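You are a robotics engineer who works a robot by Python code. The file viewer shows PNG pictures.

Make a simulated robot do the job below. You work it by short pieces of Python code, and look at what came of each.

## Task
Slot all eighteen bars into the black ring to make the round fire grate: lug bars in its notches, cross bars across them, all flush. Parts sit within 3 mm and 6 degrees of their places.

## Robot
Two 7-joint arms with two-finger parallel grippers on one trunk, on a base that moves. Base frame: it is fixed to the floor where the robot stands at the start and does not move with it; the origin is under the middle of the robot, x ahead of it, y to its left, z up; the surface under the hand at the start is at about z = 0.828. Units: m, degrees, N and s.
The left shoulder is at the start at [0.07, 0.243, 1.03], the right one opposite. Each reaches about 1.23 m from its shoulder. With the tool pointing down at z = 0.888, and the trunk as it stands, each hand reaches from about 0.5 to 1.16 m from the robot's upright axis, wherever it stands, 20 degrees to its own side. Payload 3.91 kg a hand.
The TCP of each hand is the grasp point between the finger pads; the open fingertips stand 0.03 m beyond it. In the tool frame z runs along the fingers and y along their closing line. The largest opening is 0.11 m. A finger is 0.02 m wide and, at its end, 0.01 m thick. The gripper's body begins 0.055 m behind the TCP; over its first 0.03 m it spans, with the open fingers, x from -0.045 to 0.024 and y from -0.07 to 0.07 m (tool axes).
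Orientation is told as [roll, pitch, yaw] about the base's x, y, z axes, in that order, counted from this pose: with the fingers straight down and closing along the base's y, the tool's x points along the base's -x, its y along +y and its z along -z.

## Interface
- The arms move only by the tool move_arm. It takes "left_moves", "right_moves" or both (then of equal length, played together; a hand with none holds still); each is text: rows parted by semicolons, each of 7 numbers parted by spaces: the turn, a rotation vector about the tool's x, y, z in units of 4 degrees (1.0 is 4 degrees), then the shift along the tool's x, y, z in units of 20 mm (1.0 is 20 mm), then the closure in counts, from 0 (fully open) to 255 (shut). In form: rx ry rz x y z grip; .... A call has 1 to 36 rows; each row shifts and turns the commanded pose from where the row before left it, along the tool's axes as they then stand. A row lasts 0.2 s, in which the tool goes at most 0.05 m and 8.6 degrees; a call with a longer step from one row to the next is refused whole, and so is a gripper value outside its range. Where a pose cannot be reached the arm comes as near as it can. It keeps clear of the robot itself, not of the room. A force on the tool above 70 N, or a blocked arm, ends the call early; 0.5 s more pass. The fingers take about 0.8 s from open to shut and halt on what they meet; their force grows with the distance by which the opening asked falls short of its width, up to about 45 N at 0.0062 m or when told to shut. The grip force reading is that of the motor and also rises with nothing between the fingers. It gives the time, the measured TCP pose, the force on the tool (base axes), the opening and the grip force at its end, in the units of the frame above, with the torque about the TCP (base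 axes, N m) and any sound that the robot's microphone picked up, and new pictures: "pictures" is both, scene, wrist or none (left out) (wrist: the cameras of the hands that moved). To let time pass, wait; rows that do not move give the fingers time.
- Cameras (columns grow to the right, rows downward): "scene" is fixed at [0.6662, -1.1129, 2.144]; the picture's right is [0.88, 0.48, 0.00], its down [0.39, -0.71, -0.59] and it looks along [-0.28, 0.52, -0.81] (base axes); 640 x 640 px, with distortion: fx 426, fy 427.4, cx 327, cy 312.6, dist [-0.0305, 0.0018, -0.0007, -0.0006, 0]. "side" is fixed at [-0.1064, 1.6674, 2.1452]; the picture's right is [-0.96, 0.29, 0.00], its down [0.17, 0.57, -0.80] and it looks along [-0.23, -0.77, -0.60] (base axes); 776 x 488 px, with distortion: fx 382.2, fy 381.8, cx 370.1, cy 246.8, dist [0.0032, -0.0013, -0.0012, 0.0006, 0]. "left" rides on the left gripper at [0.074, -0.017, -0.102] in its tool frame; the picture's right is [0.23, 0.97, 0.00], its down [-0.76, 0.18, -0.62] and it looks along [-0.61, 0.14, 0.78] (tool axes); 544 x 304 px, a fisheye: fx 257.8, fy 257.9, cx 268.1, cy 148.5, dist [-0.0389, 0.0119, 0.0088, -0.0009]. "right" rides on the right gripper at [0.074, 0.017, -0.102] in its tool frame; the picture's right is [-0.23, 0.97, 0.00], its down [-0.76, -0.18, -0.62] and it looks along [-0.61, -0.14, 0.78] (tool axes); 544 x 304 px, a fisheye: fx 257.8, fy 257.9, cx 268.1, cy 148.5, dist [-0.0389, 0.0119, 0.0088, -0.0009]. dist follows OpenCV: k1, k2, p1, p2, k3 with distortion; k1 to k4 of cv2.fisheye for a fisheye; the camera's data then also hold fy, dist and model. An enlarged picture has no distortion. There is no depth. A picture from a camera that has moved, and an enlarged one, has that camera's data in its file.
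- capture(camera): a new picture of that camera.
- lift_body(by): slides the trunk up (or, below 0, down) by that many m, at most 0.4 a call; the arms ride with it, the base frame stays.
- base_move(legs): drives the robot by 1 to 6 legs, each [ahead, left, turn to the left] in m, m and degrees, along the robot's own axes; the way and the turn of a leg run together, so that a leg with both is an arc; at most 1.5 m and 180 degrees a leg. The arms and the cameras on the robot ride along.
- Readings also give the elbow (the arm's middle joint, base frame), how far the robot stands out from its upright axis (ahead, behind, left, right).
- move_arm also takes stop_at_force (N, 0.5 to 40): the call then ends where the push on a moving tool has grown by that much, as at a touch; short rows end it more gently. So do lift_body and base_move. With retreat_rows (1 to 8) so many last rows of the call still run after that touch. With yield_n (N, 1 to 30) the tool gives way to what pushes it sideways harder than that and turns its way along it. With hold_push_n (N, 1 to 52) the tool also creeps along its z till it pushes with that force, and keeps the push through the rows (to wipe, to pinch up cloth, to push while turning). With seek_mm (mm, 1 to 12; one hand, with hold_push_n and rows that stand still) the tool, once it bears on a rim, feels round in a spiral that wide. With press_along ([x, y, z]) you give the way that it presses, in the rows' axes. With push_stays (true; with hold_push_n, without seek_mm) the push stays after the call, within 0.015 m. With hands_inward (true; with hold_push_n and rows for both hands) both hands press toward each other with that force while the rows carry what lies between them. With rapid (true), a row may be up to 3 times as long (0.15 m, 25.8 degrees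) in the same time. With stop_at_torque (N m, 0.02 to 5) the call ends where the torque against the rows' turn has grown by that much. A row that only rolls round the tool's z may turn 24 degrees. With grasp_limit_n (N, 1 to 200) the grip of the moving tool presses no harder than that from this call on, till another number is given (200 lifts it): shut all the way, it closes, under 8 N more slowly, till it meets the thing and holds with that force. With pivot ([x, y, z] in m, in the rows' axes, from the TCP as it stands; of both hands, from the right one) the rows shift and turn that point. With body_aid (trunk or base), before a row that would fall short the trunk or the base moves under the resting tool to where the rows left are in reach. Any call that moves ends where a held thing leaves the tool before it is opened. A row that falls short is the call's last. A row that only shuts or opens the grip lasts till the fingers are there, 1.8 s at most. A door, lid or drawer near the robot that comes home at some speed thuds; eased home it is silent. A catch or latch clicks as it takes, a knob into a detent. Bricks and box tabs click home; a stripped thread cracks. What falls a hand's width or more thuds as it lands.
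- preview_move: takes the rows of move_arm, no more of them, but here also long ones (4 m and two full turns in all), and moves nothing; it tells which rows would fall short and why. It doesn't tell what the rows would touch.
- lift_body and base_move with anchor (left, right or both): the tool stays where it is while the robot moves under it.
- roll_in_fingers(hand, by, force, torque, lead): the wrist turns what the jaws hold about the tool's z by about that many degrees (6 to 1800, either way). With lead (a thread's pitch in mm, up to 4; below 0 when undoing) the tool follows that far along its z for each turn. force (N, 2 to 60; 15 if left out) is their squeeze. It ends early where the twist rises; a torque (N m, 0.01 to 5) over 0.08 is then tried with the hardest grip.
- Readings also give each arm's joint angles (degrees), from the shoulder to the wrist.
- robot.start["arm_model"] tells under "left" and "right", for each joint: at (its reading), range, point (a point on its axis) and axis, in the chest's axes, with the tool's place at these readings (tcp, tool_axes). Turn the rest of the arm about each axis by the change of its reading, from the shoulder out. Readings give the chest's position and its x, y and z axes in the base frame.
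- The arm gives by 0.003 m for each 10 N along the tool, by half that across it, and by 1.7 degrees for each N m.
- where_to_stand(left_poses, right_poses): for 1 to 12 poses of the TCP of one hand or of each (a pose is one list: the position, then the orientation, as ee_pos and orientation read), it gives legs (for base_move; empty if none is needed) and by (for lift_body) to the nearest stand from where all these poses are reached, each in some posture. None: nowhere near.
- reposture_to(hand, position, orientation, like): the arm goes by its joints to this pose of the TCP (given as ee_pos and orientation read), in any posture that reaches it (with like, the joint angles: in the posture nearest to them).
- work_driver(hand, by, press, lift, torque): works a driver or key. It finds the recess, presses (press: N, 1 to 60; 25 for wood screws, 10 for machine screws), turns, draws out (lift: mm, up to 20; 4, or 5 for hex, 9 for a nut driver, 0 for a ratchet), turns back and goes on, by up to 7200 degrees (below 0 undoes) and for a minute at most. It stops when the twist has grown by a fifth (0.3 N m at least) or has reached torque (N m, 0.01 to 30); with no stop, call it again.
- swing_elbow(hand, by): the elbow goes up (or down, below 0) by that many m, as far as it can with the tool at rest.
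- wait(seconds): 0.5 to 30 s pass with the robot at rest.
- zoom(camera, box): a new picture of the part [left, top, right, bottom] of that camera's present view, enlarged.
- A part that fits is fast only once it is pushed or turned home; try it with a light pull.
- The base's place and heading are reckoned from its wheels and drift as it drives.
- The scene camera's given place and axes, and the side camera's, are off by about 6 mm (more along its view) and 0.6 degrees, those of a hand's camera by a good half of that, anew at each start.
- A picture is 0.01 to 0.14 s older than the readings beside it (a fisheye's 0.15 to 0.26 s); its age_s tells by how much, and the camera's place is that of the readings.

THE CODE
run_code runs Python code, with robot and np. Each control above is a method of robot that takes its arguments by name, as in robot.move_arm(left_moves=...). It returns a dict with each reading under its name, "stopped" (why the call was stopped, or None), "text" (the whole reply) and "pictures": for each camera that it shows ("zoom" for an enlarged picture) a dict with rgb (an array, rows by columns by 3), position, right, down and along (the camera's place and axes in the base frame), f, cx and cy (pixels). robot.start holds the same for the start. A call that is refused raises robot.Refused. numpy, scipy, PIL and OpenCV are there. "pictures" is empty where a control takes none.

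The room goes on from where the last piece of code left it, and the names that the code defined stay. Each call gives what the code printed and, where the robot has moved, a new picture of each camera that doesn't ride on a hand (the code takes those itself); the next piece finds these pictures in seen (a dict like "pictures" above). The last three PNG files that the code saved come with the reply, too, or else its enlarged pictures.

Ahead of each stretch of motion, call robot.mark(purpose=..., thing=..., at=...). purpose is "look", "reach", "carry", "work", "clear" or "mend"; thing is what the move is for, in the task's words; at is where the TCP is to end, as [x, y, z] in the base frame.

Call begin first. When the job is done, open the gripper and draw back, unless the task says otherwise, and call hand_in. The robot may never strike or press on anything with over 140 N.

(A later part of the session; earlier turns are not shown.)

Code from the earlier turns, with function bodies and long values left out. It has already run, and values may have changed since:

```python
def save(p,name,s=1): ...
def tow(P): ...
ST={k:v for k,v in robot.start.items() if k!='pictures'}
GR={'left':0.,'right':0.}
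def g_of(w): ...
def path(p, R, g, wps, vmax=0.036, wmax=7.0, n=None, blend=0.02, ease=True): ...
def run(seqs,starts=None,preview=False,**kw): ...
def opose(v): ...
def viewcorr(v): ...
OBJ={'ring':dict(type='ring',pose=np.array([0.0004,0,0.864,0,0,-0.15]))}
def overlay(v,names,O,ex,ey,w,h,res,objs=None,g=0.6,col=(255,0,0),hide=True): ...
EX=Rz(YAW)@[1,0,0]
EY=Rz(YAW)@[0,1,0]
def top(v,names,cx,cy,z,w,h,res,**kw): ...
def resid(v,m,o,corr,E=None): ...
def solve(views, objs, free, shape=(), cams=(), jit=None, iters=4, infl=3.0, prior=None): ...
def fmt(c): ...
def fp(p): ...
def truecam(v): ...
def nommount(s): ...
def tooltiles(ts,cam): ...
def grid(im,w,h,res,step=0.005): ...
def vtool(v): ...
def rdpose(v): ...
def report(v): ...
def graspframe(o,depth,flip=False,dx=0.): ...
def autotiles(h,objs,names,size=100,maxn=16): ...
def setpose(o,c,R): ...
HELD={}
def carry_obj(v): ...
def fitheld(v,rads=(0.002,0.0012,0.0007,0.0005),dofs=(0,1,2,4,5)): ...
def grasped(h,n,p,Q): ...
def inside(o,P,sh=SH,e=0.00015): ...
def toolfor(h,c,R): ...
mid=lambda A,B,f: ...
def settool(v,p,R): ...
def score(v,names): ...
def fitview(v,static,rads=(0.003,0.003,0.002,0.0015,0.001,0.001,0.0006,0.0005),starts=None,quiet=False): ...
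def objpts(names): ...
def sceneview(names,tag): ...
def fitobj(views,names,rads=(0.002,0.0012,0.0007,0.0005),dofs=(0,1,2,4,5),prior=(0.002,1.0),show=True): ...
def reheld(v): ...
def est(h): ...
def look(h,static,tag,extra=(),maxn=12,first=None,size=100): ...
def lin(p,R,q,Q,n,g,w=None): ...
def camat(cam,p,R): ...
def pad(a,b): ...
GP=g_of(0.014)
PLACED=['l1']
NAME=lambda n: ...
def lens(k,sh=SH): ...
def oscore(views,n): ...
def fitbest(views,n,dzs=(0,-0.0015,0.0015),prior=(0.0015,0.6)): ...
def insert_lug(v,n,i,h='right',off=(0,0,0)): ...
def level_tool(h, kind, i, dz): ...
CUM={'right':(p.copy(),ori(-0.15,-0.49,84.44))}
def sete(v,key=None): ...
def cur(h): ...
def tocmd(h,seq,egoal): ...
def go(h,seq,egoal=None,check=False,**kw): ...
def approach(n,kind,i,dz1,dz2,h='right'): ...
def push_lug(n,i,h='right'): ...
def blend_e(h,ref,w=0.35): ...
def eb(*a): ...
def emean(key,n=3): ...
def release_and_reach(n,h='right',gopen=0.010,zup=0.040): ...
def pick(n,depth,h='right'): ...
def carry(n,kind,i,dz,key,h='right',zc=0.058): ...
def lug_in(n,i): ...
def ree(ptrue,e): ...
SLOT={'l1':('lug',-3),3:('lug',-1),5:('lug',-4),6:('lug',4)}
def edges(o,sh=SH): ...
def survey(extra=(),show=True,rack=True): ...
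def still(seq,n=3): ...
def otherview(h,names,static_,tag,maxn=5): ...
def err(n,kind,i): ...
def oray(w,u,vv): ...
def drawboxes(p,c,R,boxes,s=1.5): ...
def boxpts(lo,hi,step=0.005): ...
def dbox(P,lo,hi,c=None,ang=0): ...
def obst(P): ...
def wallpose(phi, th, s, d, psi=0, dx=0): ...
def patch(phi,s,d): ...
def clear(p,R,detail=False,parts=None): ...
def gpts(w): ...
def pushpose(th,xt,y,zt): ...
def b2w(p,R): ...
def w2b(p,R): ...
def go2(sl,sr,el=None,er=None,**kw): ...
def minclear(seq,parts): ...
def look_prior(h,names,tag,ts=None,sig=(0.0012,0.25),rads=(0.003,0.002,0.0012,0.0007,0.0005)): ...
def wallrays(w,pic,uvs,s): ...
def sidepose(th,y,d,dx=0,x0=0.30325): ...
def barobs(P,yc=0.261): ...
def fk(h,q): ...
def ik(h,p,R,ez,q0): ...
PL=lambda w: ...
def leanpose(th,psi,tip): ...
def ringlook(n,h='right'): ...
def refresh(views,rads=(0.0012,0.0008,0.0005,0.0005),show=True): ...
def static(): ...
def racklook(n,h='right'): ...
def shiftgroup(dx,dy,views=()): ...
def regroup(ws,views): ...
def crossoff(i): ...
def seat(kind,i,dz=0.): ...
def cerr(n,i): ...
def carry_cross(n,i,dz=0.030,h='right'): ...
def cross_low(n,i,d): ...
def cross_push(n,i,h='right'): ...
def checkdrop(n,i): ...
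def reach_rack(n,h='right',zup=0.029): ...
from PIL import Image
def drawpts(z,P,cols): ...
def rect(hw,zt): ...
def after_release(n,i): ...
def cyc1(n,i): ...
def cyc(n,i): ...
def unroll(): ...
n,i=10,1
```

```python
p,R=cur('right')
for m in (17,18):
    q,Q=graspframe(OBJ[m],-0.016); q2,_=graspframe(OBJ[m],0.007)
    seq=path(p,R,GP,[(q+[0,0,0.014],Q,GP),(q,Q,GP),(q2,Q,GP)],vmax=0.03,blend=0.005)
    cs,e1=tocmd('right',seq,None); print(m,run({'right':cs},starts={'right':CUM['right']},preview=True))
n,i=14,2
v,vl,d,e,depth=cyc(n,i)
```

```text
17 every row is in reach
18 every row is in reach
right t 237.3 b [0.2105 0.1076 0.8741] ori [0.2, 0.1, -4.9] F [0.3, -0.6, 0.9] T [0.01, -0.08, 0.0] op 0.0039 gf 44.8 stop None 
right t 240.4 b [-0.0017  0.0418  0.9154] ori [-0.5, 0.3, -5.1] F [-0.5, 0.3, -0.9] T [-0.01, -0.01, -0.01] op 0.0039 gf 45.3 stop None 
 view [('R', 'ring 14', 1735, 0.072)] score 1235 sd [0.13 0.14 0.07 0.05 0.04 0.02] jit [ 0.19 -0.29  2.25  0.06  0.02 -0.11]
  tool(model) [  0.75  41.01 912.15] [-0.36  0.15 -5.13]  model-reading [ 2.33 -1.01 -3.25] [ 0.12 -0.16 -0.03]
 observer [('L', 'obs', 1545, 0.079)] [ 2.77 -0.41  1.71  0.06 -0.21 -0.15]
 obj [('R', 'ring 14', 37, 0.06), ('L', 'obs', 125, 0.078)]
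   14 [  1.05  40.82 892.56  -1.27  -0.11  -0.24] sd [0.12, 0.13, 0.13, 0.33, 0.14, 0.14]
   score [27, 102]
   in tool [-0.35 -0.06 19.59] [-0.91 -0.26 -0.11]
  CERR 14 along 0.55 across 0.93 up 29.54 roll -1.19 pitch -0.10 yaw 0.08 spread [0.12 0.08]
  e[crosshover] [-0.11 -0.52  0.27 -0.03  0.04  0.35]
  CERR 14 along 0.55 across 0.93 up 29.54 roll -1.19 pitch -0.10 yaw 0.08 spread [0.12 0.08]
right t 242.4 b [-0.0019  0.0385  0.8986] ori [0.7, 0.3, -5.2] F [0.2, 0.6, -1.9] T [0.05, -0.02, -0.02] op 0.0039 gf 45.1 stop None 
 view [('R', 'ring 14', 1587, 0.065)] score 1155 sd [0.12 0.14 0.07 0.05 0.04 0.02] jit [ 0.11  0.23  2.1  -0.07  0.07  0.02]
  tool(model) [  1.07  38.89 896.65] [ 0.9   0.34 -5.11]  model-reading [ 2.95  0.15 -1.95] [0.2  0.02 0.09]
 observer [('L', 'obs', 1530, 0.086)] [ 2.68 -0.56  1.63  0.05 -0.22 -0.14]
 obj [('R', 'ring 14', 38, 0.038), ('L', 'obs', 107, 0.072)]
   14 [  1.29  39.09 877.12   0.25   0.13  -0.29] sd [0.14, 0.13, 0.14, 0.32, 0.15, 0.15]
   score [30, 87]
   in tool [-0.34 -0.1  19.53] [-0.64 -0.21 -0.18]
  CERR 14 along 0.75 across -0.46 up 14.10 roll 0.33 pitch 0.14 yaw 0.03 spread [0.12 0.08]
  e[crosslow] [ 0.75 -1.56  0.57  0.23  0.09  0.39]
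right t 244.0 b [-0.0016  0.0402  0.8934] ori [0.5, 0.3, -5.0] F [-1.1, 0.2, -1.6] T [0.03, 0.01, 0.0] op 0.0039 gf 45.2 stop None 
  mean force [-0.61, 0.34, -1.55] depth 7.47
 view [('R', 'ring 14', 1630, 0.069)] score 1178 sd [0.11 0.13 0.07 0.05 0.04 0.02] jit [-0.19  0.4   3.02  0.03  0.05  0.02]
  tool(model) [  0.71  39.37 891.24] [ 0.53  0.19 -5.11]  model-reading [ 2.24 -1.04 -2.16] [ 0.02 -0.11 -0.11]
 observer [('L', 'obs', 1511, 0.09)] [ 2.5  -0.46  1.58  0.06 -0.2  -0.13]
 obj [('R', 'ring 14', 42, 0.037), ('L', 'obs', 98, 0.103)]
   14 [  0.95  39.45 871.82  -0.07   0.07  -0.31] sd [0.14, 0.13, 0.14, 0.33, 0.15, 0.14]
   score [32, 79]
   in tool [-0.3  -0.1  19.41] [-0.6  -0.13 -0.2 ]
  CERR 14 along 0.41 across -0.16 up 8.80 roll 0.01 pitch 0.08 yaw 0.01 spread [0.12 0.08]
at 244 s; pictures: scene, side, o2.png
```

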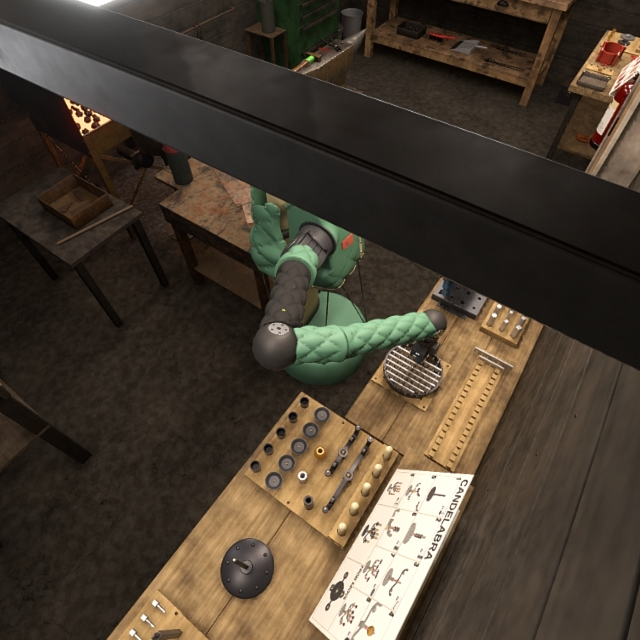

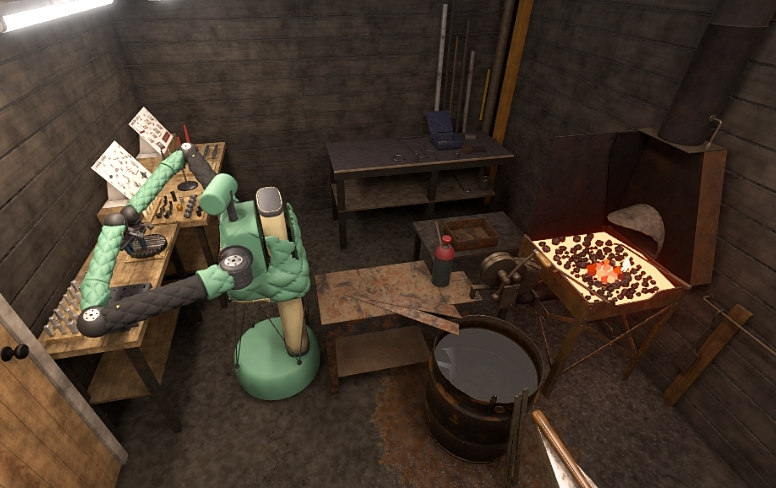

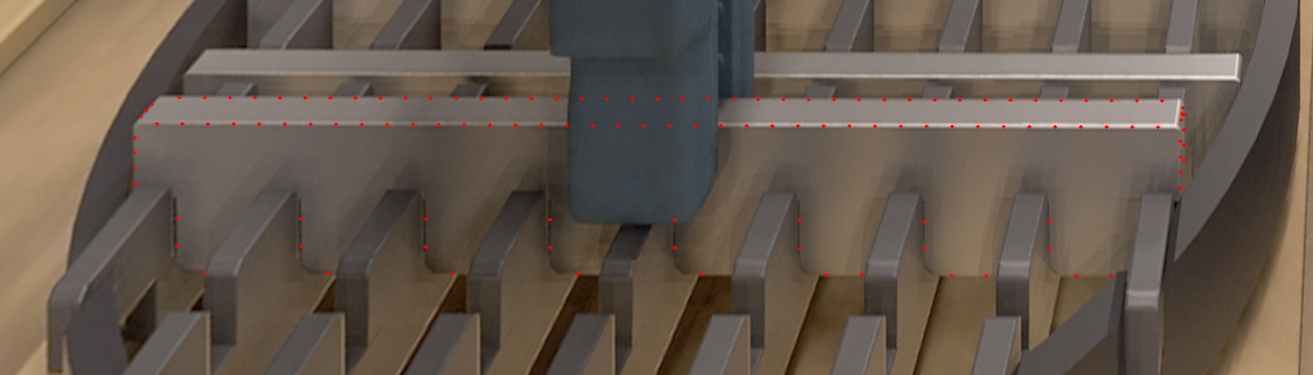

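```python
v=release_and_reach(18)
wl,ws=after_release(14,2); unroll()
c,R=opose(OBJ[18]['pose']); save(overlay(v,[17,18],c,EY,-EX,0.12,0.2,0.0003),'o1.png')
Image.fromarray(v['nat']['rgb']).save('o3.png')
print({k:ST[k] for k in ST if 'right_joint' in k or 'elbow' in k})
```

```text
right t 247.8 b [0.2121 0.2037 0.8981] ori [-0.3, 0.0, -5.5] F [0.4, 0.2, -0.2] T [0.01, -0.02, -0.02] op 0.0139 gf 0.1 stop None 
 view [('R', 'hover 18', 188, 0.054)] moved [-0.52  0.53  0.83  0.    0.18  0.06] sd [0.31 0.42 0.43 0.15 0.11 0.08]
  tool(model) [215.26 202.48 895.62] [-0.1  -0.15 -5.54]  model-reading [ 3.09 -1.45 -2.48] [ 0.19 -0.16 -0.04]
  e[rack] [ 0.13 -1.07  1.48  0.1  -0.12  0.12]
 obj [('R', 'hover 18', 62, 0.069)]
   18 [215.44 202.08 852.72   0.     0.    -0.33] sd [0.45, 0.07, 0.11]
 observer [('L', 'drop', 2113, 0.092)] [ 2.68 -0.74  1.19  0.01 -0.22 -0.14]
  scores [91, 59, 60, 61, 26]
  CERR 14 along 0.22 across -0.02 up -0.07 roll 0.00 pitch -0.03 yaw -0.00 spread [0.12 0.08]
 refresh [('L', 'drop', 2218, 0.083), ('S', 's', 2851, 0.141)] ring [  0.48  -0.29 863.08  -0.08  -0.01  -0.33]
  ERR l1 along -0.24 across 0.17 up 0.03 roll -0.11 pitch 0.00 yaw -0.15
  ERR 3 along -0.17 across 0.18 up 0.04 roll -0.19 pitch -0.01 yaw -0.09
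  ERR 5 along -0.28 across 0.11 up 0.04 roll 0.90 pitch -0.00 yaw -0.04
  ERR 6 along -0.00 across 0.30 up 0.09 roll -0.61 pitch -0.05 yaw -0.09
  ERR 11 along -0.14 across 0.20 up -0.01 roll -0.15 pitch 0.05 yaw -0.04
  ERR 12 along -0.15 across 0.21 up -0.01 roll -0.02 pitch 0.03 yaw -0.12
  ERR 15 along -0.20 across 0.12 up 0.05 roll 0.12 pitch -0.02 yaw -0.06
  ERR 16 along -0.07 across 0.25 up 0.04 roll -0.15 pitch 0.01 yaw -0.01
  ERR l2 along -0.08 across 0.26 up 0.08 roll -0.12 pitch 0.03 yaw 0.01
  ERR 2 along -0.31 across 0.03 up -0.04 roll -0.42 pitch -0.11 yaw 0.11
  ERR 13 along -0.46 across -0.11 up -0.06 roll -0.53 pitch -0.08 yaw 0.04
  ERR 1 along -0.45 across -0.11 up -0.08 roll -0.54 pitch -0.07 yaw 0.07
  ERR 4 along -0.03 across -0.21 up -0.09 roll -0.61 pitch -0.07 yaw 0.02
  ERR 7 along -0.40 across 0.13 up -0.10 roll -0.65 pitch -0.07 yaw -0.04
  ERR 10 along -0.26 across -0.33 up -0.14 roll -1.11 pitch -0.05 yaw 0.04
  ERR 14 along 0.10 across -0.21 up -0.14 roll -0.70 pitch -0.07 yaw 0.02
{'left_elbow': [0.5803, 0.4164, 1.0552], 'right_joint angles': [-56.9, 146.2, 50.0, 97.8, 115.3, -68.4, 55.1], 'right_elbow': [0.4732, -0.5214, 1.2632]}
at 248 s; pictures: scene, side, o2.png, o1.png, o3.png
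```

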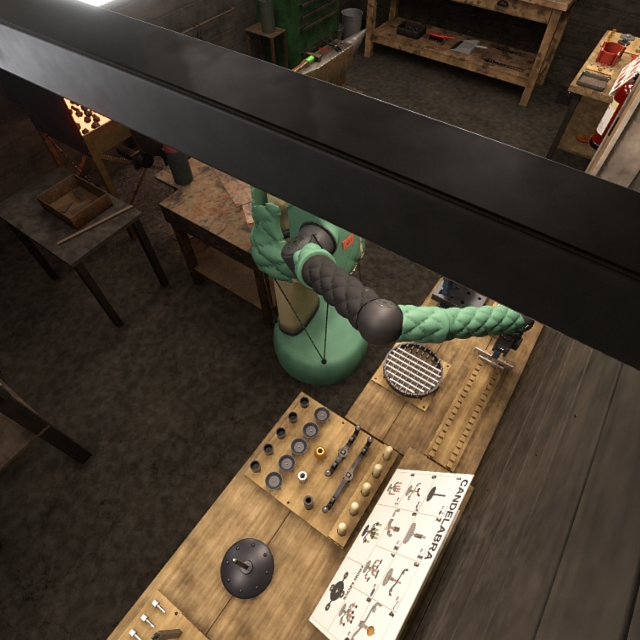

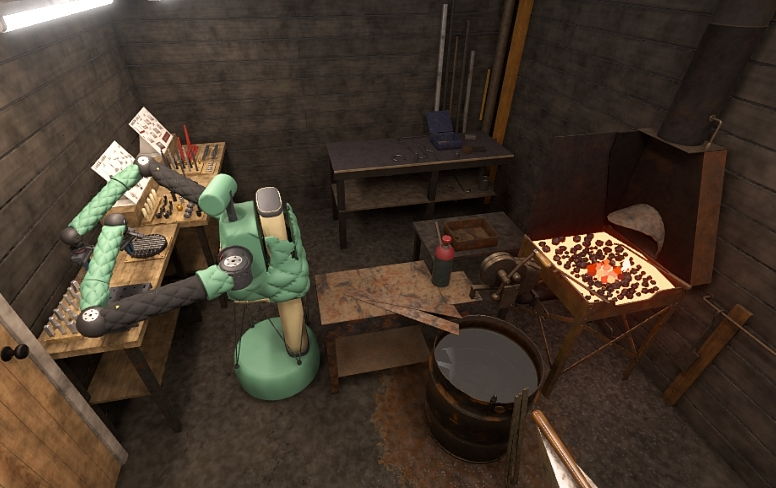

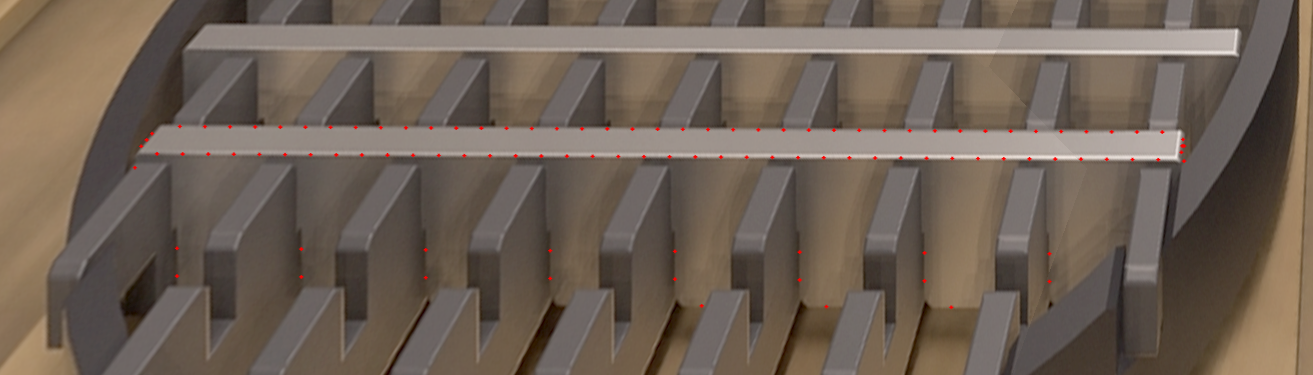

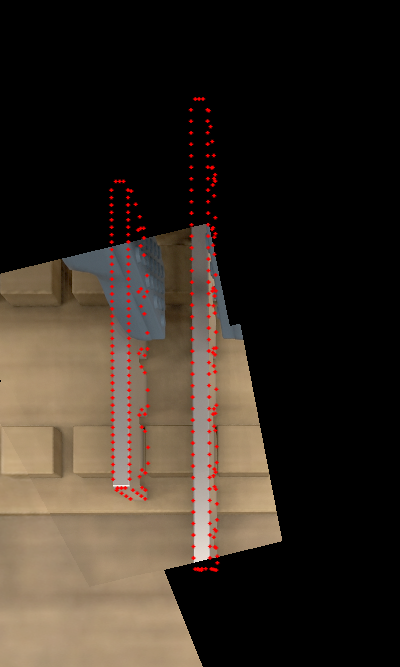

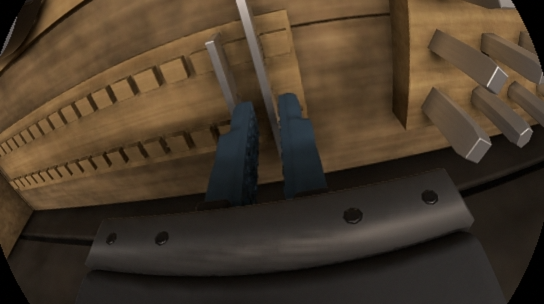

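```python
p,R=cur('right'); q2,Q=graspframe(OBJ[18],0.007)
cs,e1=tocmd('right',lin(p,R,q2,Q,4,GP),None); t=run({'right':cs},starts={'right':CUM['right']},preview=True); print(t); assert 'every row' in t
n,i=18,3
v,vl,d,e,depth=cyc(n,i)
```

```text
every row is in reach
right t 249.5 b [0.2124 0.2022 0.874 ] ori [-0.1, 0.2, -5.3] F [-0.4, 0.3, -0.3] T [0.0, -0.03, 0.01] op 0.0041 gf 44.7 stop None 
right t 252.9 b [-0.0013  0.0604  0.9156] ori [-0.1, 0.2, -5.3] F [-0.6, -0.5, -0.4] T [-0.02, -0.02, 0.01] op 0.0041 gf 44.4 stop None 
 view [('R', 'ring 18', 1822, 0.073)] score 1313 sd [0.13 0.15 0.1  0.04 0.04 0.03] jit [-0.83  0.68  0.22 -0.05  0.07  0.04]
  tool(model) [  2.06  59.43 913.32] [ 0.07  0.14 -5.32]  model-reading [ 3.23 -1.27 -2.28] [ 0.16 -0.08 -0.02]
 observer [('L', 'obs', 1464, 0.09)] [ 2.61 -0.56  1.49  0.05 -0.22 -0.14]
 obj [('R', 'ring 18', 42, 0.033), ('L', 'obs', 113, 0.084)]
   18 [  1.84  59.33 894.32   0.4   -0.08  -0.51] sd [0.14, 0.12, 0.14, 0.32, 0.16, 0.14]
   score [35, 95]
   in tool [ 0.17 -0.13 19.  ] [ 0.33 -0.22 -0.19]
  CERR 18 along 1.17 across -0.18 up 31.33 roll 0.48 pitch -0.07 yaw -0.18 spread [0.13 0.08]
  e[crosshover] [ 1.08 -1.6   1.28  0.33  0.1   0.18]
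  CERR 18 along 1.17 across -0.18 up 31.33 roll 0.48 pitch -0.07 yaw -0.18 spread [0.13 0.08]
right t 254.9 b [-0.0025  0.061   0.8981] ori [-0.3, 0.0, -5.2] F [-0.5, 0.7, -0.7] T [0.04, -0.03, 0.06] op 0.0041 gf 44.3 stop None 
 view [('R', 'ring 18', 1701, 0.074)] score 1228 sd [0.12 0.13 0.09 0.04 0.04 0.03] jit [-1.14 -0.43  2.04 -0.    0.07  0.04]
  tool(model) [  0.14  59.43 895.87] [-0.27 -0.06 -5.24]  model-reading [ 2.52 -1.81 -2.23] [ 0.03 -0.06 -0.04]
 observer [('L', 'obs', 1343, 0.092)] [ 2.68 -0.63  2.09  0.07 -0.26 -0.17]
 obj [('R', 'ring 18', 47, 0.028), ('L', 'obs', 93, 0.057)]
   18 [  0.09  59.19 876.71   0.08  -0.28  -0.4 ] sd [0.14, 0.12, 0.15, 0.32, 0.17, 0.14]
   score [37, 78]
   in tool [ 0.07 -0.15 19.16] [ 0.35 -0.21 -0.16]
  CERR 18 along -0.54 across -0.37 up 13.72 roll 0.16 pitch -0.26 yaw -0.07 spread [0.13 0.08]
  e[crosslow] [-0.11 -2.03  0.89  0.46 -0.21  0.12]
right t 256.5 b [-0.002   0.0602  0.8925] ori [-1.0, 0.2, -5.2] F [-0.4, 0.1, -2.3] T [0.02, -0.02, -0.05] op 0.0041 gf 45.1 stop None 
  mean force [0.15, -0.13, -0.92] depth 7.84
 view [('R', 'ring 18', 1628, 0.073)] score 1169 sd [0.12 0.13 0.1  0.04 0.04 0.03] jit [ 0.43  0.51  2.83  0.05 -0.04  0.08]
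  tool(model) [  0.96  59.76 890.27] [-0.92  0.16 -5.25]  model-reading [ 2.87 -0.65 -2.23] [ 0.07 -0.05 -0.05]
 observer [('L', 'obs', 1227, 0.086)] [ 2.8  -0.62  2.25  0.08 -0.26 -0.18]
 obj [('R', 'ring 18', 41, 0.024), ('L', 'obs', 78, 0.078)]
   18 [  1.01  59.37 871.31  -0.73  -0.09  -0.36] sd [0.19, 0.15, 0.17, 0.34, 0.19, 0.17]
   score [33, 65]
   in tool [-0.1  -0.08 18.96] [ 0.2  -0.25 -0.11]
  CERR 18 along 0.34 across -0.35 up 8.32 roll -0.65 pitch -0.08 yaw -0.03 spread [0.13 0.08]
at 257 s; pictures: scene, side, o2.png
```

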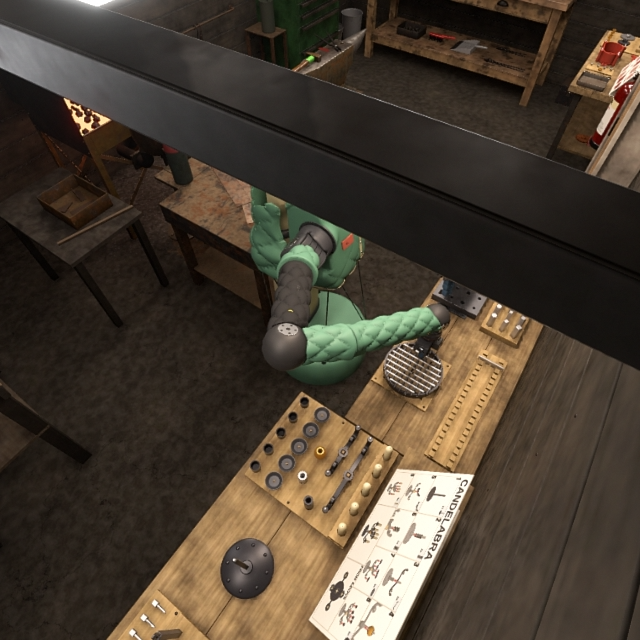

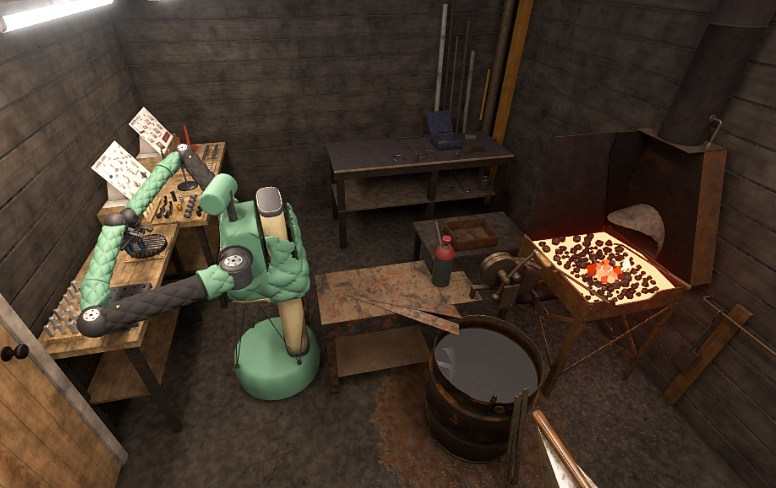

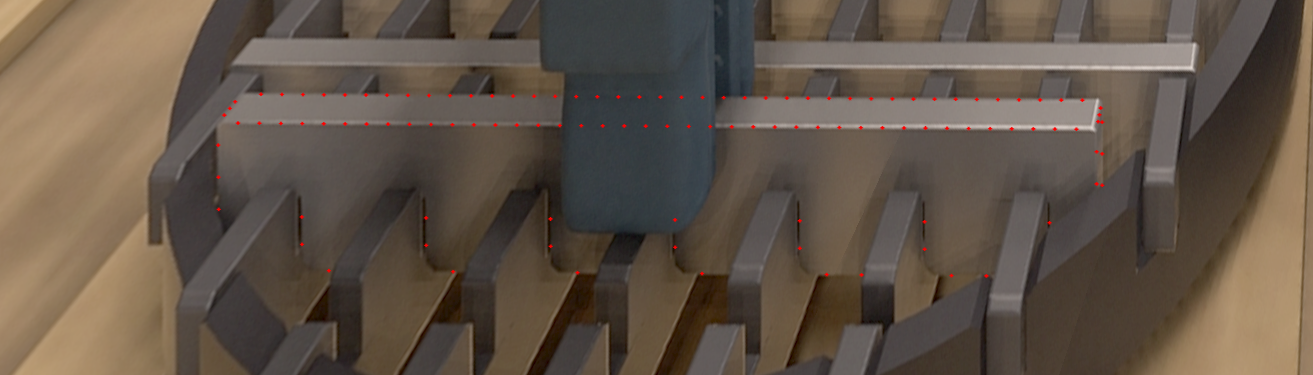

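```python
v=release_and_reach(17)
wl,ws=after_release(18,3); unroll()
c,R=opose(OBJ[17]['pose']); save(overlay(v,[17],c,EY,-EX,0.12,0.2,0.0003),'o1.png')
Image.fromarray(v['nat']['rgb']).save('o3.png')
```

```text
right t 259.9 b [0.211  0.1786 0.8969] ori [-0.3, 0.2, -5.2] F [-0.6, -1.1, 0.0] T [-0.01, 0.0, -0.01] op 0.0139 gf 0.1 stop None 
 view [('R', 'hover 17', 151, 0.05)] moved [-0.6   0.86  0.24  0.01  0.04 -0.04] sd [0.39 0.41 0.49 0.15 0.13 0.1 ]
  tool(model) [214.61 177.5  895.  ] [-0.21  0.17 -5.19]  model-reading [ 3.47 -1.39 -1.9 ] [ 0.09 -0.04  0.01]
  e[rack] [-0.34 -1.63  0.81 -0.03  0.15  0.41]
 obj [('R', 'hover 17', 58, 0.085)]
   17 [215.14 178.13 852.85   0.     0.    -0.3 ] sd [0.22, 0.07, 0.15]
 observer [('L', 'drop', 2113, 0.097)] [ 2.51 -0.66  1.2   0.02 -0.22 -0.13]
  scores [88, 87, 58, 59, 20]
  CERR 18 along 0.09 across -0.02 up 0.18 roll 0.00 pitch -0.12 yaw -0.00 spread [0.13 0.08]
 refresh [('L', 'drop', 2222, 0.081), ('S', 's', 2710, 0.125)] ring [  0.45  -0.28 863.08  -0.08  -0.01  -0.3 ]
  ERR l1 along -0.22 across 0.18 up 0.03 roll -0.22 pitch 0.01 yaw -0.14
  ERR 3 along -0.18 across 0.17 up 0.01 roll -0.51 pitch 0.04 yaw -0.10
  ERR 5 along -0.27 across 0.11 up 0.06 roll 0.81 pitch 0.00 yaw -0.03
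  ERR 6 along -0.03 across 0.28 up 0.06 roll -0.65 pitch -0.04 yaw -0.09
  ERR 11 along -0.13 across 0.16 up -0.01 roll -0.34 pitch 0.04 yaw -0.05
  ERR 12 along -0.16 across 0.21 up -0.01 roll -0.30 pitch 0.04 yaw -0.12
  ERR 15 along -0.19 across 0.11 up 0.07 roll -0.09 pitch -0.03 yaw -0.06
  ERR 16 along -0.08 across 0.23 up 0.03 roll -0.23 pitch 0.02 yaw -0.05
  ERR l2 along -0.10 across 0.20 up 0.04 roll -0.22 pitch 0.04 yaw -0.02
  ERR 2 along -0.29 across 0.03 up -0.05 roll -0.43 pitch -0.08 yaw 0.10
  ERR 13 along -0.47 across -0.11 up -0.07 roll -0.52 pitch -0.06 yaw 0.02
  ERR 1 along -0.44 across -0.11 up -0.09 roll -0.52 pitch -0.05 yaw 0.05
  ERR 4 along -0.00 across -0.21 up -0.10 roll -0.60 pitch -0.05 yaw 0.01
  ERR 7 along -0.35 across 0.12 up -0.11 roll -0.64 pitch -0.05 yaw -0.05
  ERR 10 along -0.22 across -0.34 up -0.14 roll -1.10 pitch -0.04 yaw 0.04
  ERR 14 along 0.06 across -0.22 up -0.15 roll -0.87 pitch -0.05 yaw 0.03
  ERR 18 along 0.21 across -0.49 up -0.15 roll -0.61 pitch -0.07 yaw -0.04
at 260 s; pictures: scene, side, o2.png, o1.png, o3.png
```

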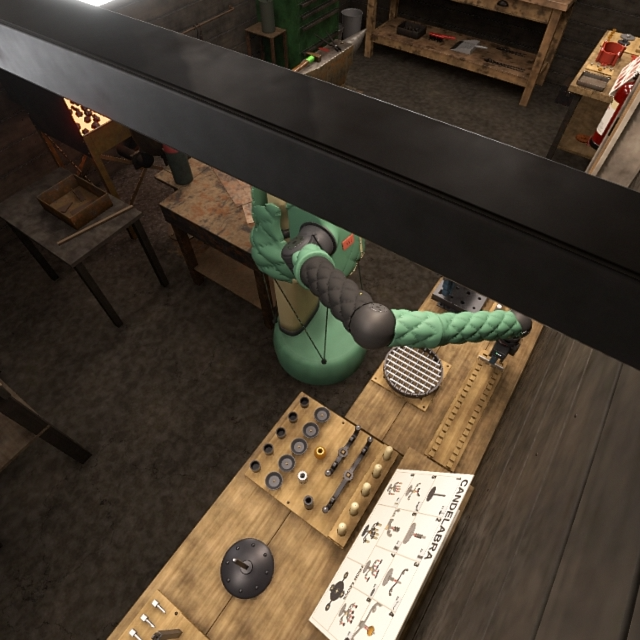

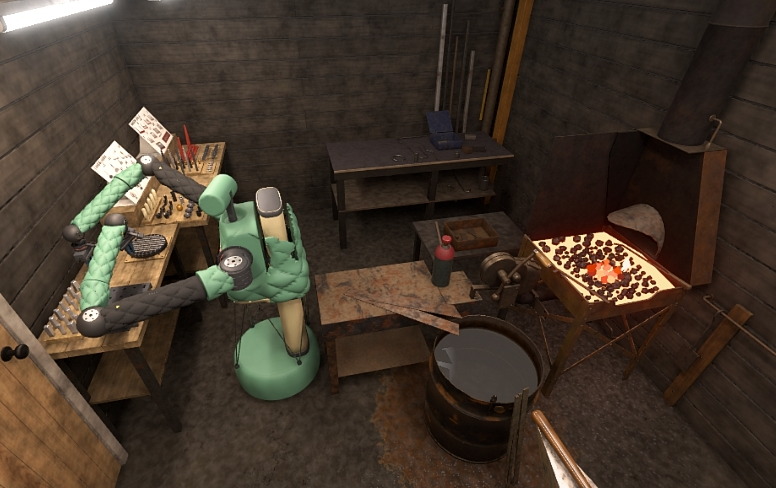

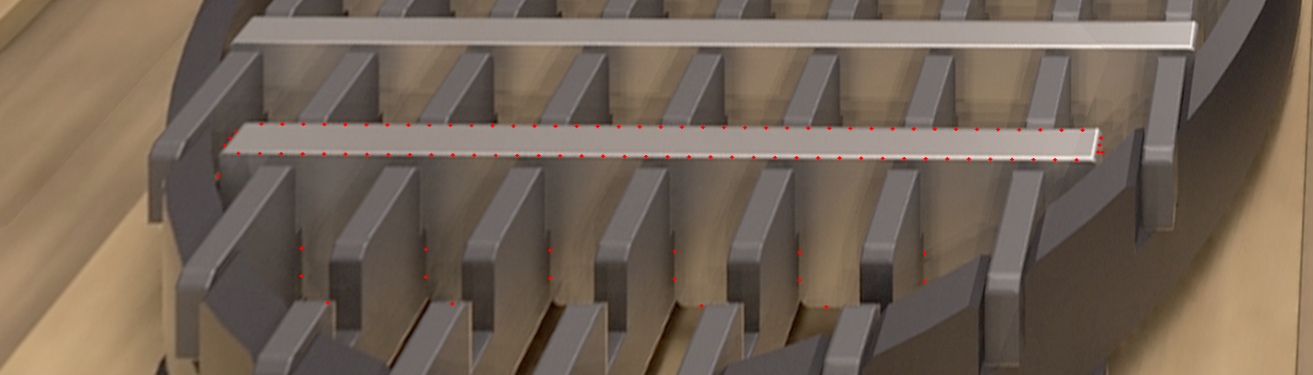

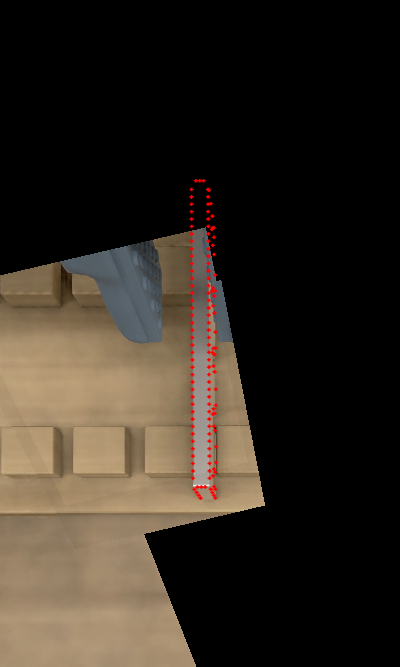

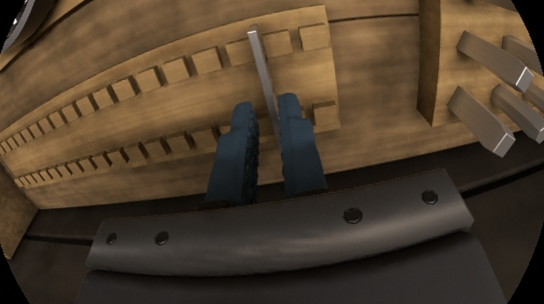

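```python
n,i=17,4
v,vl,d=cyc1(n,i)
```

```text
right t 262.2 b [0.2146 0.1793 0.8756] ori [0.2, -0.1, -5.1] F [-0.1, 0.7, 0.9] T [0.01, 0.0, 0.01] op 0.0039 gf 44.7 stop None 
right t 265.4 b [-0.003   0.0799  0.9157] ori [0.0, 0.1, -5.1] F [0.3, -0.2, -0.5] T [-0.03, 0.0, 0.0] op 0.0039 gf 45.0 stop None 
 view [('R', 'ring 17', 1882, 0.069)] score 1381 sd [0.12 0.15 0.11 0.04 0.04 0.03] jit [-0.49 -0.65  1.69  0.02  0.01 -0.13]
  tool(model) [  0.72  79.62 912.34] [-0.01  0.08 -5.22]  model-reading [ 3.66 -0.64 -3.36] [-0.01 -0.02 -0.12]
 observer [('L', 'obs', 1478, 0.091)] [ 2.37 -0.72  2.02  0.06 -0.23 -0.17]
 obj [('R', 'ring 17', 36, 0.012), ('L', 'obs', 79, 0.099)]
   17 [ -0.29  79.54 891.98   0.33   0.06  -0.37] sd [0.14, 0.14, 0.17, 0.37, 0.24, 0.22]
   score [34, 62]
   in tool [ 0.98 -0.08 20.36] [ 0.35 -0.01 -0.15]
  CERR 17 along -1.12 across -0.02 up 29.01 roll 0.42 pitch 0.08 yaw -0.06 spread [0.09 0.06]
  e[crosshover] [ 0.23 -1.21  0.56  0.21  0.05  0.28]
at 265 s; pictures: scene, side, o2.png
```

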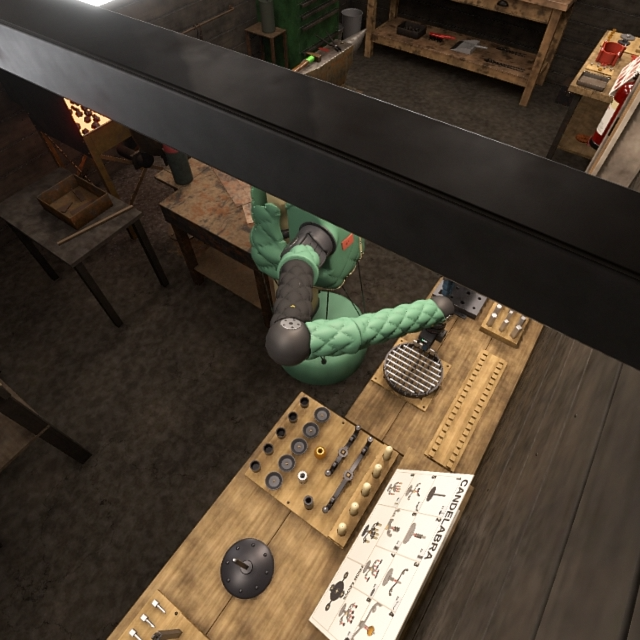

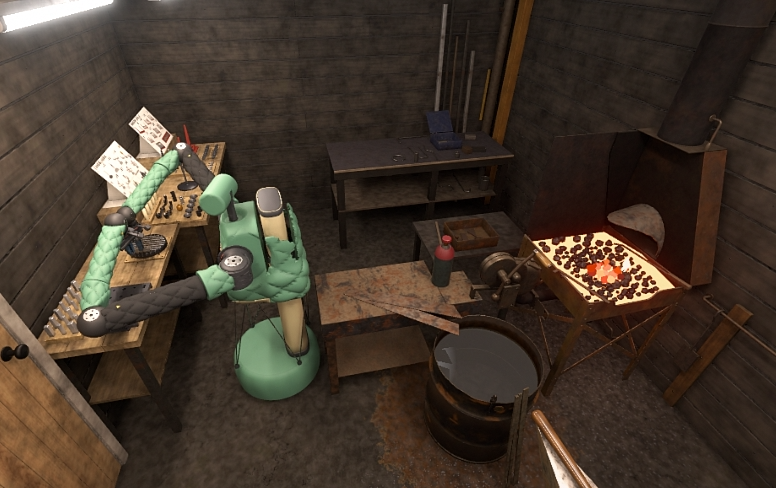

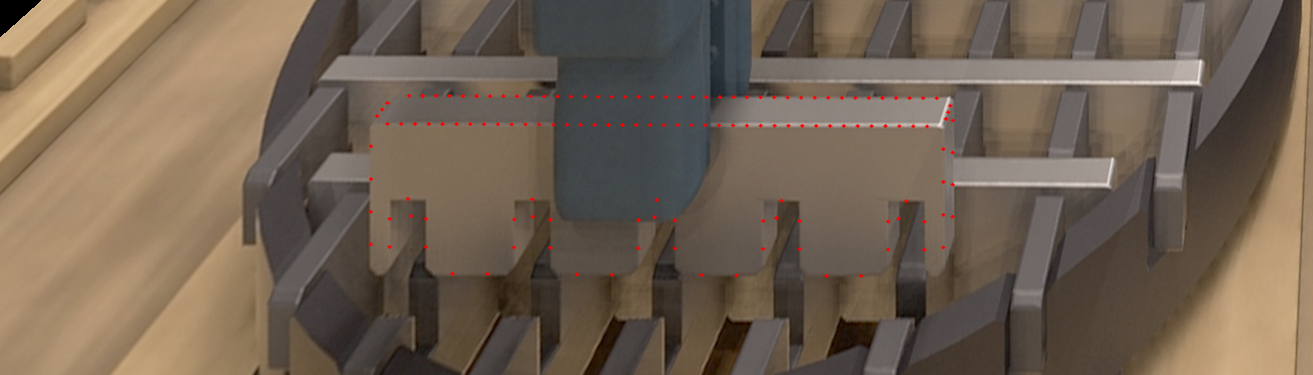

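```python
v,vl,d,e=cross_low(n,i,d)
assert abs(d[0])<1.3 and abs(d[1])<1.3
v,vl,d,e,depth=cross_push(n,i)
```

```text
right t 267.4 b [-0.0027  0.0803  0.8989] ori [-0.5, -0.1, -5.3] F [-1.0, -0.7, -0.9] T [0.02, -0.01, 0.01] op 0.0039 gf 45.0 stop None 
 view [('R', 'ring 17', 1749, 0.069)] score 1269 sd [0.1  0.14 0.11 0.04 0.04 0.03] jit [-0.3   0.75  1.79  0.03  0.01 -0.05]
  tool(model) [  0.98  79.47 896.49] [-0.35 -0.11 -5.18]  model-reading [ 3.6  -1.12 -2.41] [ 0.15 -0.02  0.12]
 observer [('L', 'obs', 1082, 0.08)] [ 2.63 -0.77  2.    0.07 -0.25 -0.19]
 obj [('R', 'ring 17', 38, 0.027), ('L', 'obs', 69, 0.101)]
   17 [  0.04  79.24 876.02  -0.11   0.02  -0.39] sd [0.15, 0.14, 0.18, 0.39, 0.24, 0.22]
   score [36, 54]
   in tool [ 0.98 -0.11 20.47] [ 0.24  0.13 -0.21]
  CERR 17 along -0.79 across -0.40 up 13.06 roll -0.03 pitch 0.03 yaw -0.09 spread [0.09 0.06]
  e[crosslow] [-0.59 -1.79 -0.17  0.36 -0.12  0.24]
right t 269.0 b [-0.0009  0.0812  0.8921] ori [-0.6, -0.1, -5.3] F [-0.7, -1.6, -0.6] T [-0.07, 0.02, 0.02] op 0.0039 gf 45.6 stop None 
  mean force [-0.79, -1.05, -0.09] depth 6.53
 view [('R', 'ring 17', 1684, 0.071)] score 1224 sd [0.1  0.13 0.11 0.04 0.04 0.03] jit [-0.4   0.48  1.88 -0.04  0.12 -0.06]
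  tool(model) [  2.31  80.21 890.27] [-0.45 -0.09 -5.14]  model-reading [ 3.09 -1.3  -1.83] [ 0.15 -0.    0.16]
 observer [('L', 'obs', 901, 0.077)] [ 2.49 -0.83  2.15  0.08 -0.24 -0.19]
 obj [('R', 'ring 17', 32, 0.023), ('L', 'obs', 51, 0.082)]
   17 [  1.4   79.92 869.79  -0.31   0.16  -0.35] sd [0.17, 0.16, 0.2, 0.47, 0.28, 0.27]
   score [31, 43]
   in tool [ 0.94 -0.13 20.47] [ 0.14  0.25 -0.21]
  CERR 17 along 0.54 across 0.26 up 6.83 roll -0.23 pitch 0.17 yaw -0.05 spread [0.09 0.06]
at 269 s; pictures: scene, side, o2.png
```

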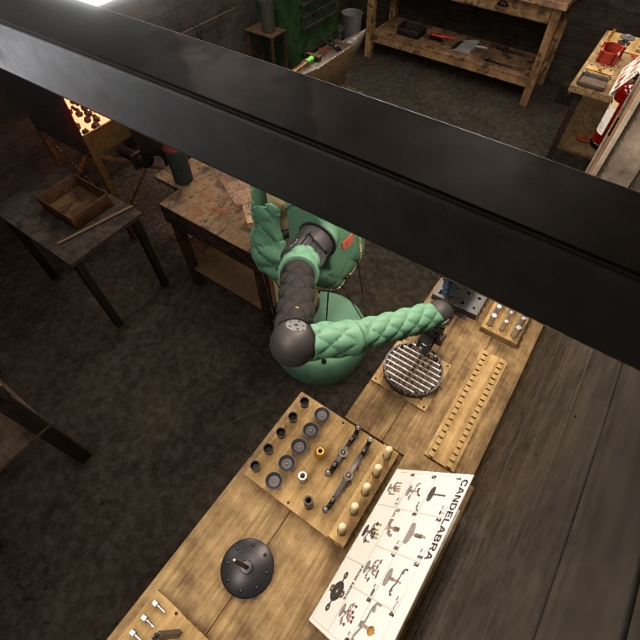

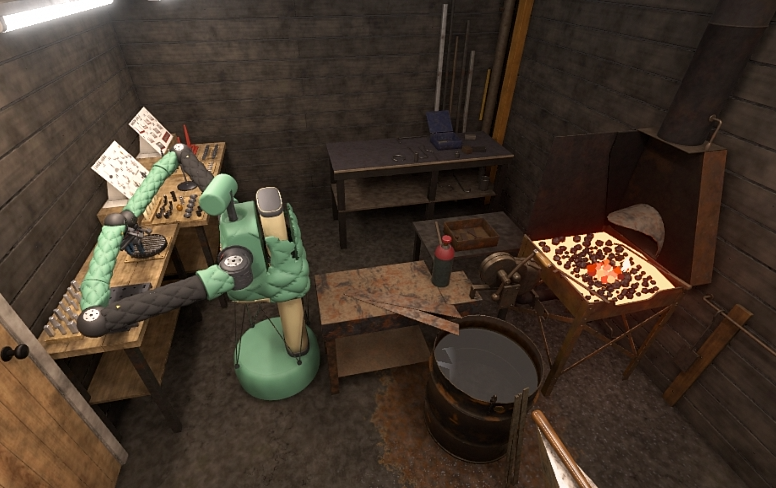

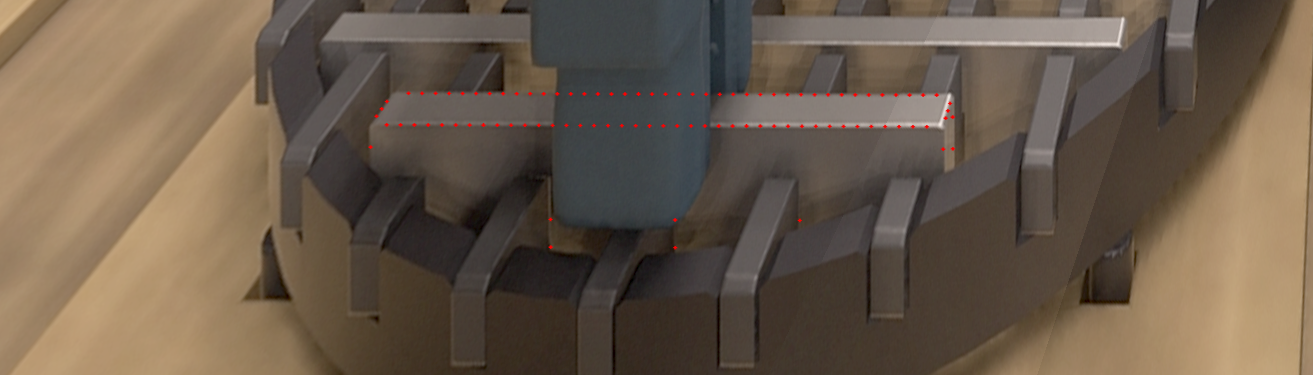

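```python
h='right'; p,R=cur(h); g=g_of(0.010)
q=tow(np.array([-0.14,-0.08,1.02])); a=p+[0,0,0.024]; b=p+(q-p)*[0.12,0.15,0]+[0,0,0.06]
seq=[(p,R,g)]+still(path(p,R,g,[(a,R,g),(b,R,g_of(0.03)),(q,R,0)],vmax=0.034,wmax=8.0,blend=0.012))
pl,Rl=cur('left'); gl=GR['left']; N=len(seq)
sl=[(pl,Rl,int(round(gl*(1-np.clip((k-4)/(N-8),0,1))))) for k in range(N)]
print(N,[s[2] for s in seq],[s[2] for s in sl])
cs,_=tocmd(h,seq,None); print(run({h:cs},starts={h:CUM[h]},preview=True))
robot.mark(purpose='clear',thing='finished fire grate',at=list(map(float,q)))
HELD.pop(h); PLACED.append(17)
res=go2(sl,seq,None,None); print(res['stopped'])
wl,ws=after_release(17,4)
Image.fromarray(ws['tiles'][0]['rgb']).save('o1.png')
```

```text
14 [231.8181818181818, 231.8181818181818, 222.29600158036084, 188.651602698594, 157.03245467754107, 125.62596374203285, 94.21947280652464, 62.81298187101645, 31.40649093550823, 9.42194728065246, 0.0, 0.0, 0.0, 0.0] [233, 233, 233, 233, 233, 194, 155, 116, 78, 39, 0, 0, 0, 0]
every row is in reach
left t 272.4 b [-0.0313  0.258   1.0128] ori [-10.7, -11.7, -29.9] F [-0.3, -0.4, -0.5] T [-0.03, 0.0, -0.01] op 0.1095 gf 0.1 stop None 
right t 272.4 b [-0.1407 -0.0791  1.0216] ori [-0.6, 0.3, -5.0] F [0.1, -0.3, -0.1] T [0.01, 0.0, 0.03] op 0.1097 gf 0.0 stop None 
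None
 observer [('L', 'drop', 1268, 0.092)] [ 2.43 -0.83  1.51  0.02 -0.17 -0.18]
  scores [42, 13, 24, 24, 9]
  CERR 17 along 0.46 across -0.01 up -0.31 roll 0.00 pitch -0.02 yaw -0.00 spread [0.09 0.06]
 refresh [('L', 'drop', 1321, 0.078), ('S', 's', 3123, 0.117)] ring [  0.49  -0.33 863.08  -0.08  -0.01  -0.3 ]
  ERR l1 along -0.20 across 0.18 up 0.05 roll -0.40 pitch 0.05 yaw -0.13
  ERR 3 along -0.18 across 0.09 up 0.01 roll -0.68 pitch 0.09 yaw -0.14
  ERR 5 along -0.23 across 0.10 up 0.07 roll 0.61 pitch 0.02 yaw -0.00
  ERR 6 along 0.01 across 0.32 up 0.04 roll -0.51 pitch -0.19 yaw -0.11
  ERR 11 along -0.26 across 0.03 up 0.22 roll -0.51 pitch 0.26 yaw -0.14
  ERR 12 along -0.12 across 0.15 up -0.06 roll -0.50 pitch 0.16 yaw -0.15
  ERR 15 along -0.18 across 0.05 up 0.03 roll -0.23 pitch 0.05 yaw -0.11
  ERR 16 along -0.25 across 0.20 up 0.27 roll -0.19 pitch 0.27 yaw -0.11
  ERR l2 along -0.10 across 0.25 up 0.10 roll -0.14 pitch 0.10 yaw -0.05
  ERR 2 along -0.33 across 0.05 up 0.01 roll -0.23 pitch -0.12 yaw 0.06
  ERR 13 along -0.49 across -0.09 up -0.01 roll -0.37 pitch -0.10 yaw -0.02
  ERR 1 along -0.43 across -0.09 up -0.03 roll -0.39 pitch -0.07 yaw 0.03
  ERR 4 along 0.05 across -0.19 up -0.05 roll -0.46 pitch -0.07 yaw -0.01
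  ERR 7 along -0.35 across 0.13 up -0.05 roll -0.50 pitch -0.08 yaw -0.08
  ERR 10 along -0.17 across -0.29 up -0.11 roll -0.88 pitch -0.04 yaw 0.02
  ERR 14 along 0.13 across -0.17 up -0.13 roll -0.65 pitch -0.04 yaw 0.00
  ERR 18 along 0.27 across -0.44 up -0.13 roll -0.60 pitch -0.05 yaw -0.07
  ERR 17 along 0.33 across 0.10 up -0.10 roll -0.47 pitch -0.04 yaw -0.02
at 272 s; pictures: scene, side, o2.png, o1.png
```

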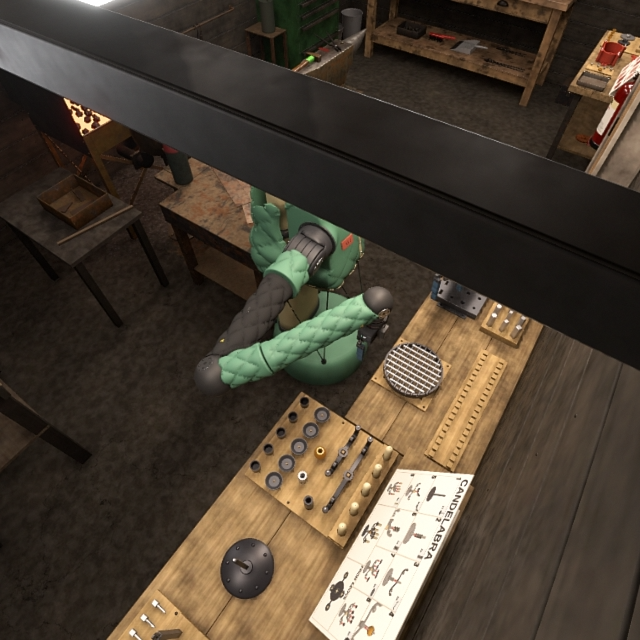

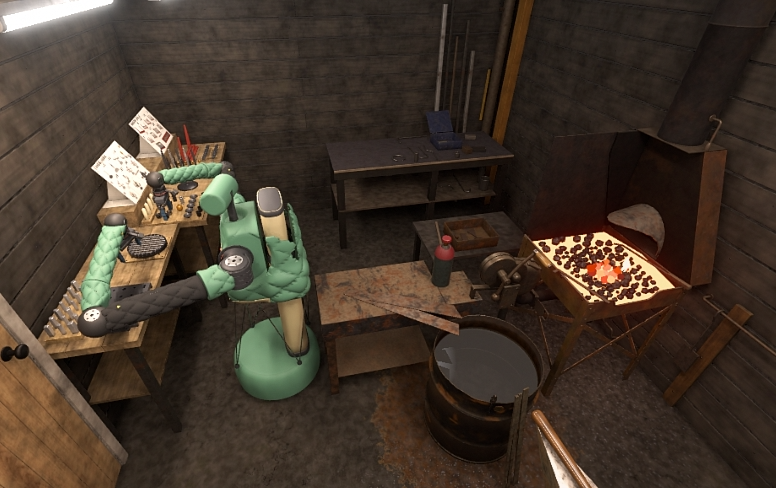

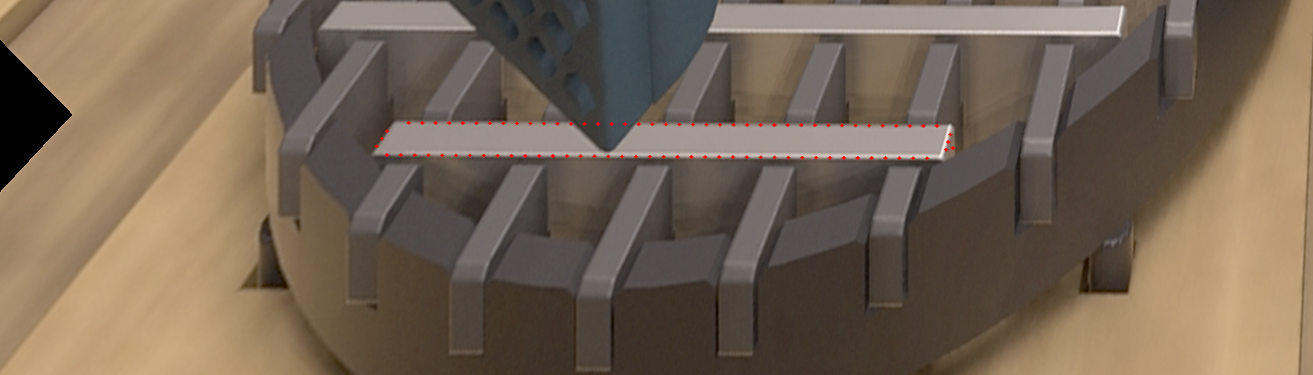

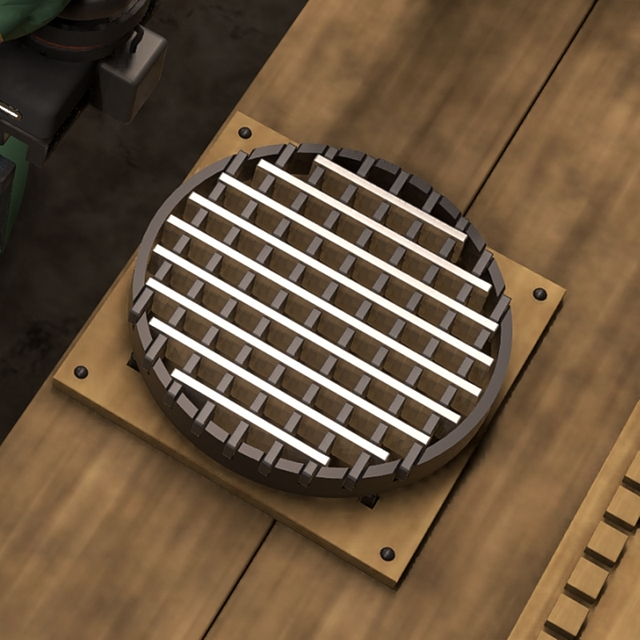

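```python
z=robot.zoom(camera='side',box=[110,222,180,266])['pictures']['zoom']; Image.fromarray(z['rgb']).save('o1.png')
z=robot.zoom(camera='scene',box=[300,270,560,530])['pictures']['zoom']; Image.fromarray(z['rgb']).save('o2.png')
z=robot.capture(camera='left')['pictures']['left']; Image.fromarray(z['rgb']).resize((1088,608)).save('o3.png')
print(len(PLACED),sorted(SLOT[n] for n in PLACED))
```

```text
18 [('cross', -4), ('cross', -3), ('cross', -2), ('cross', -1), ('cross', 0), ('cross', 1), ('cross', 2), ('cross', 3), ('cross', 4), ('lug', -4), ('lug', -3), ('lug', -2), ('lug', -1), ('lug', 0), ('lug', 1), ('lug', 2), ('lug', 3), ('lug', 4)]
at 272 s; pictures: o1.png, o2.png, o3.png
```

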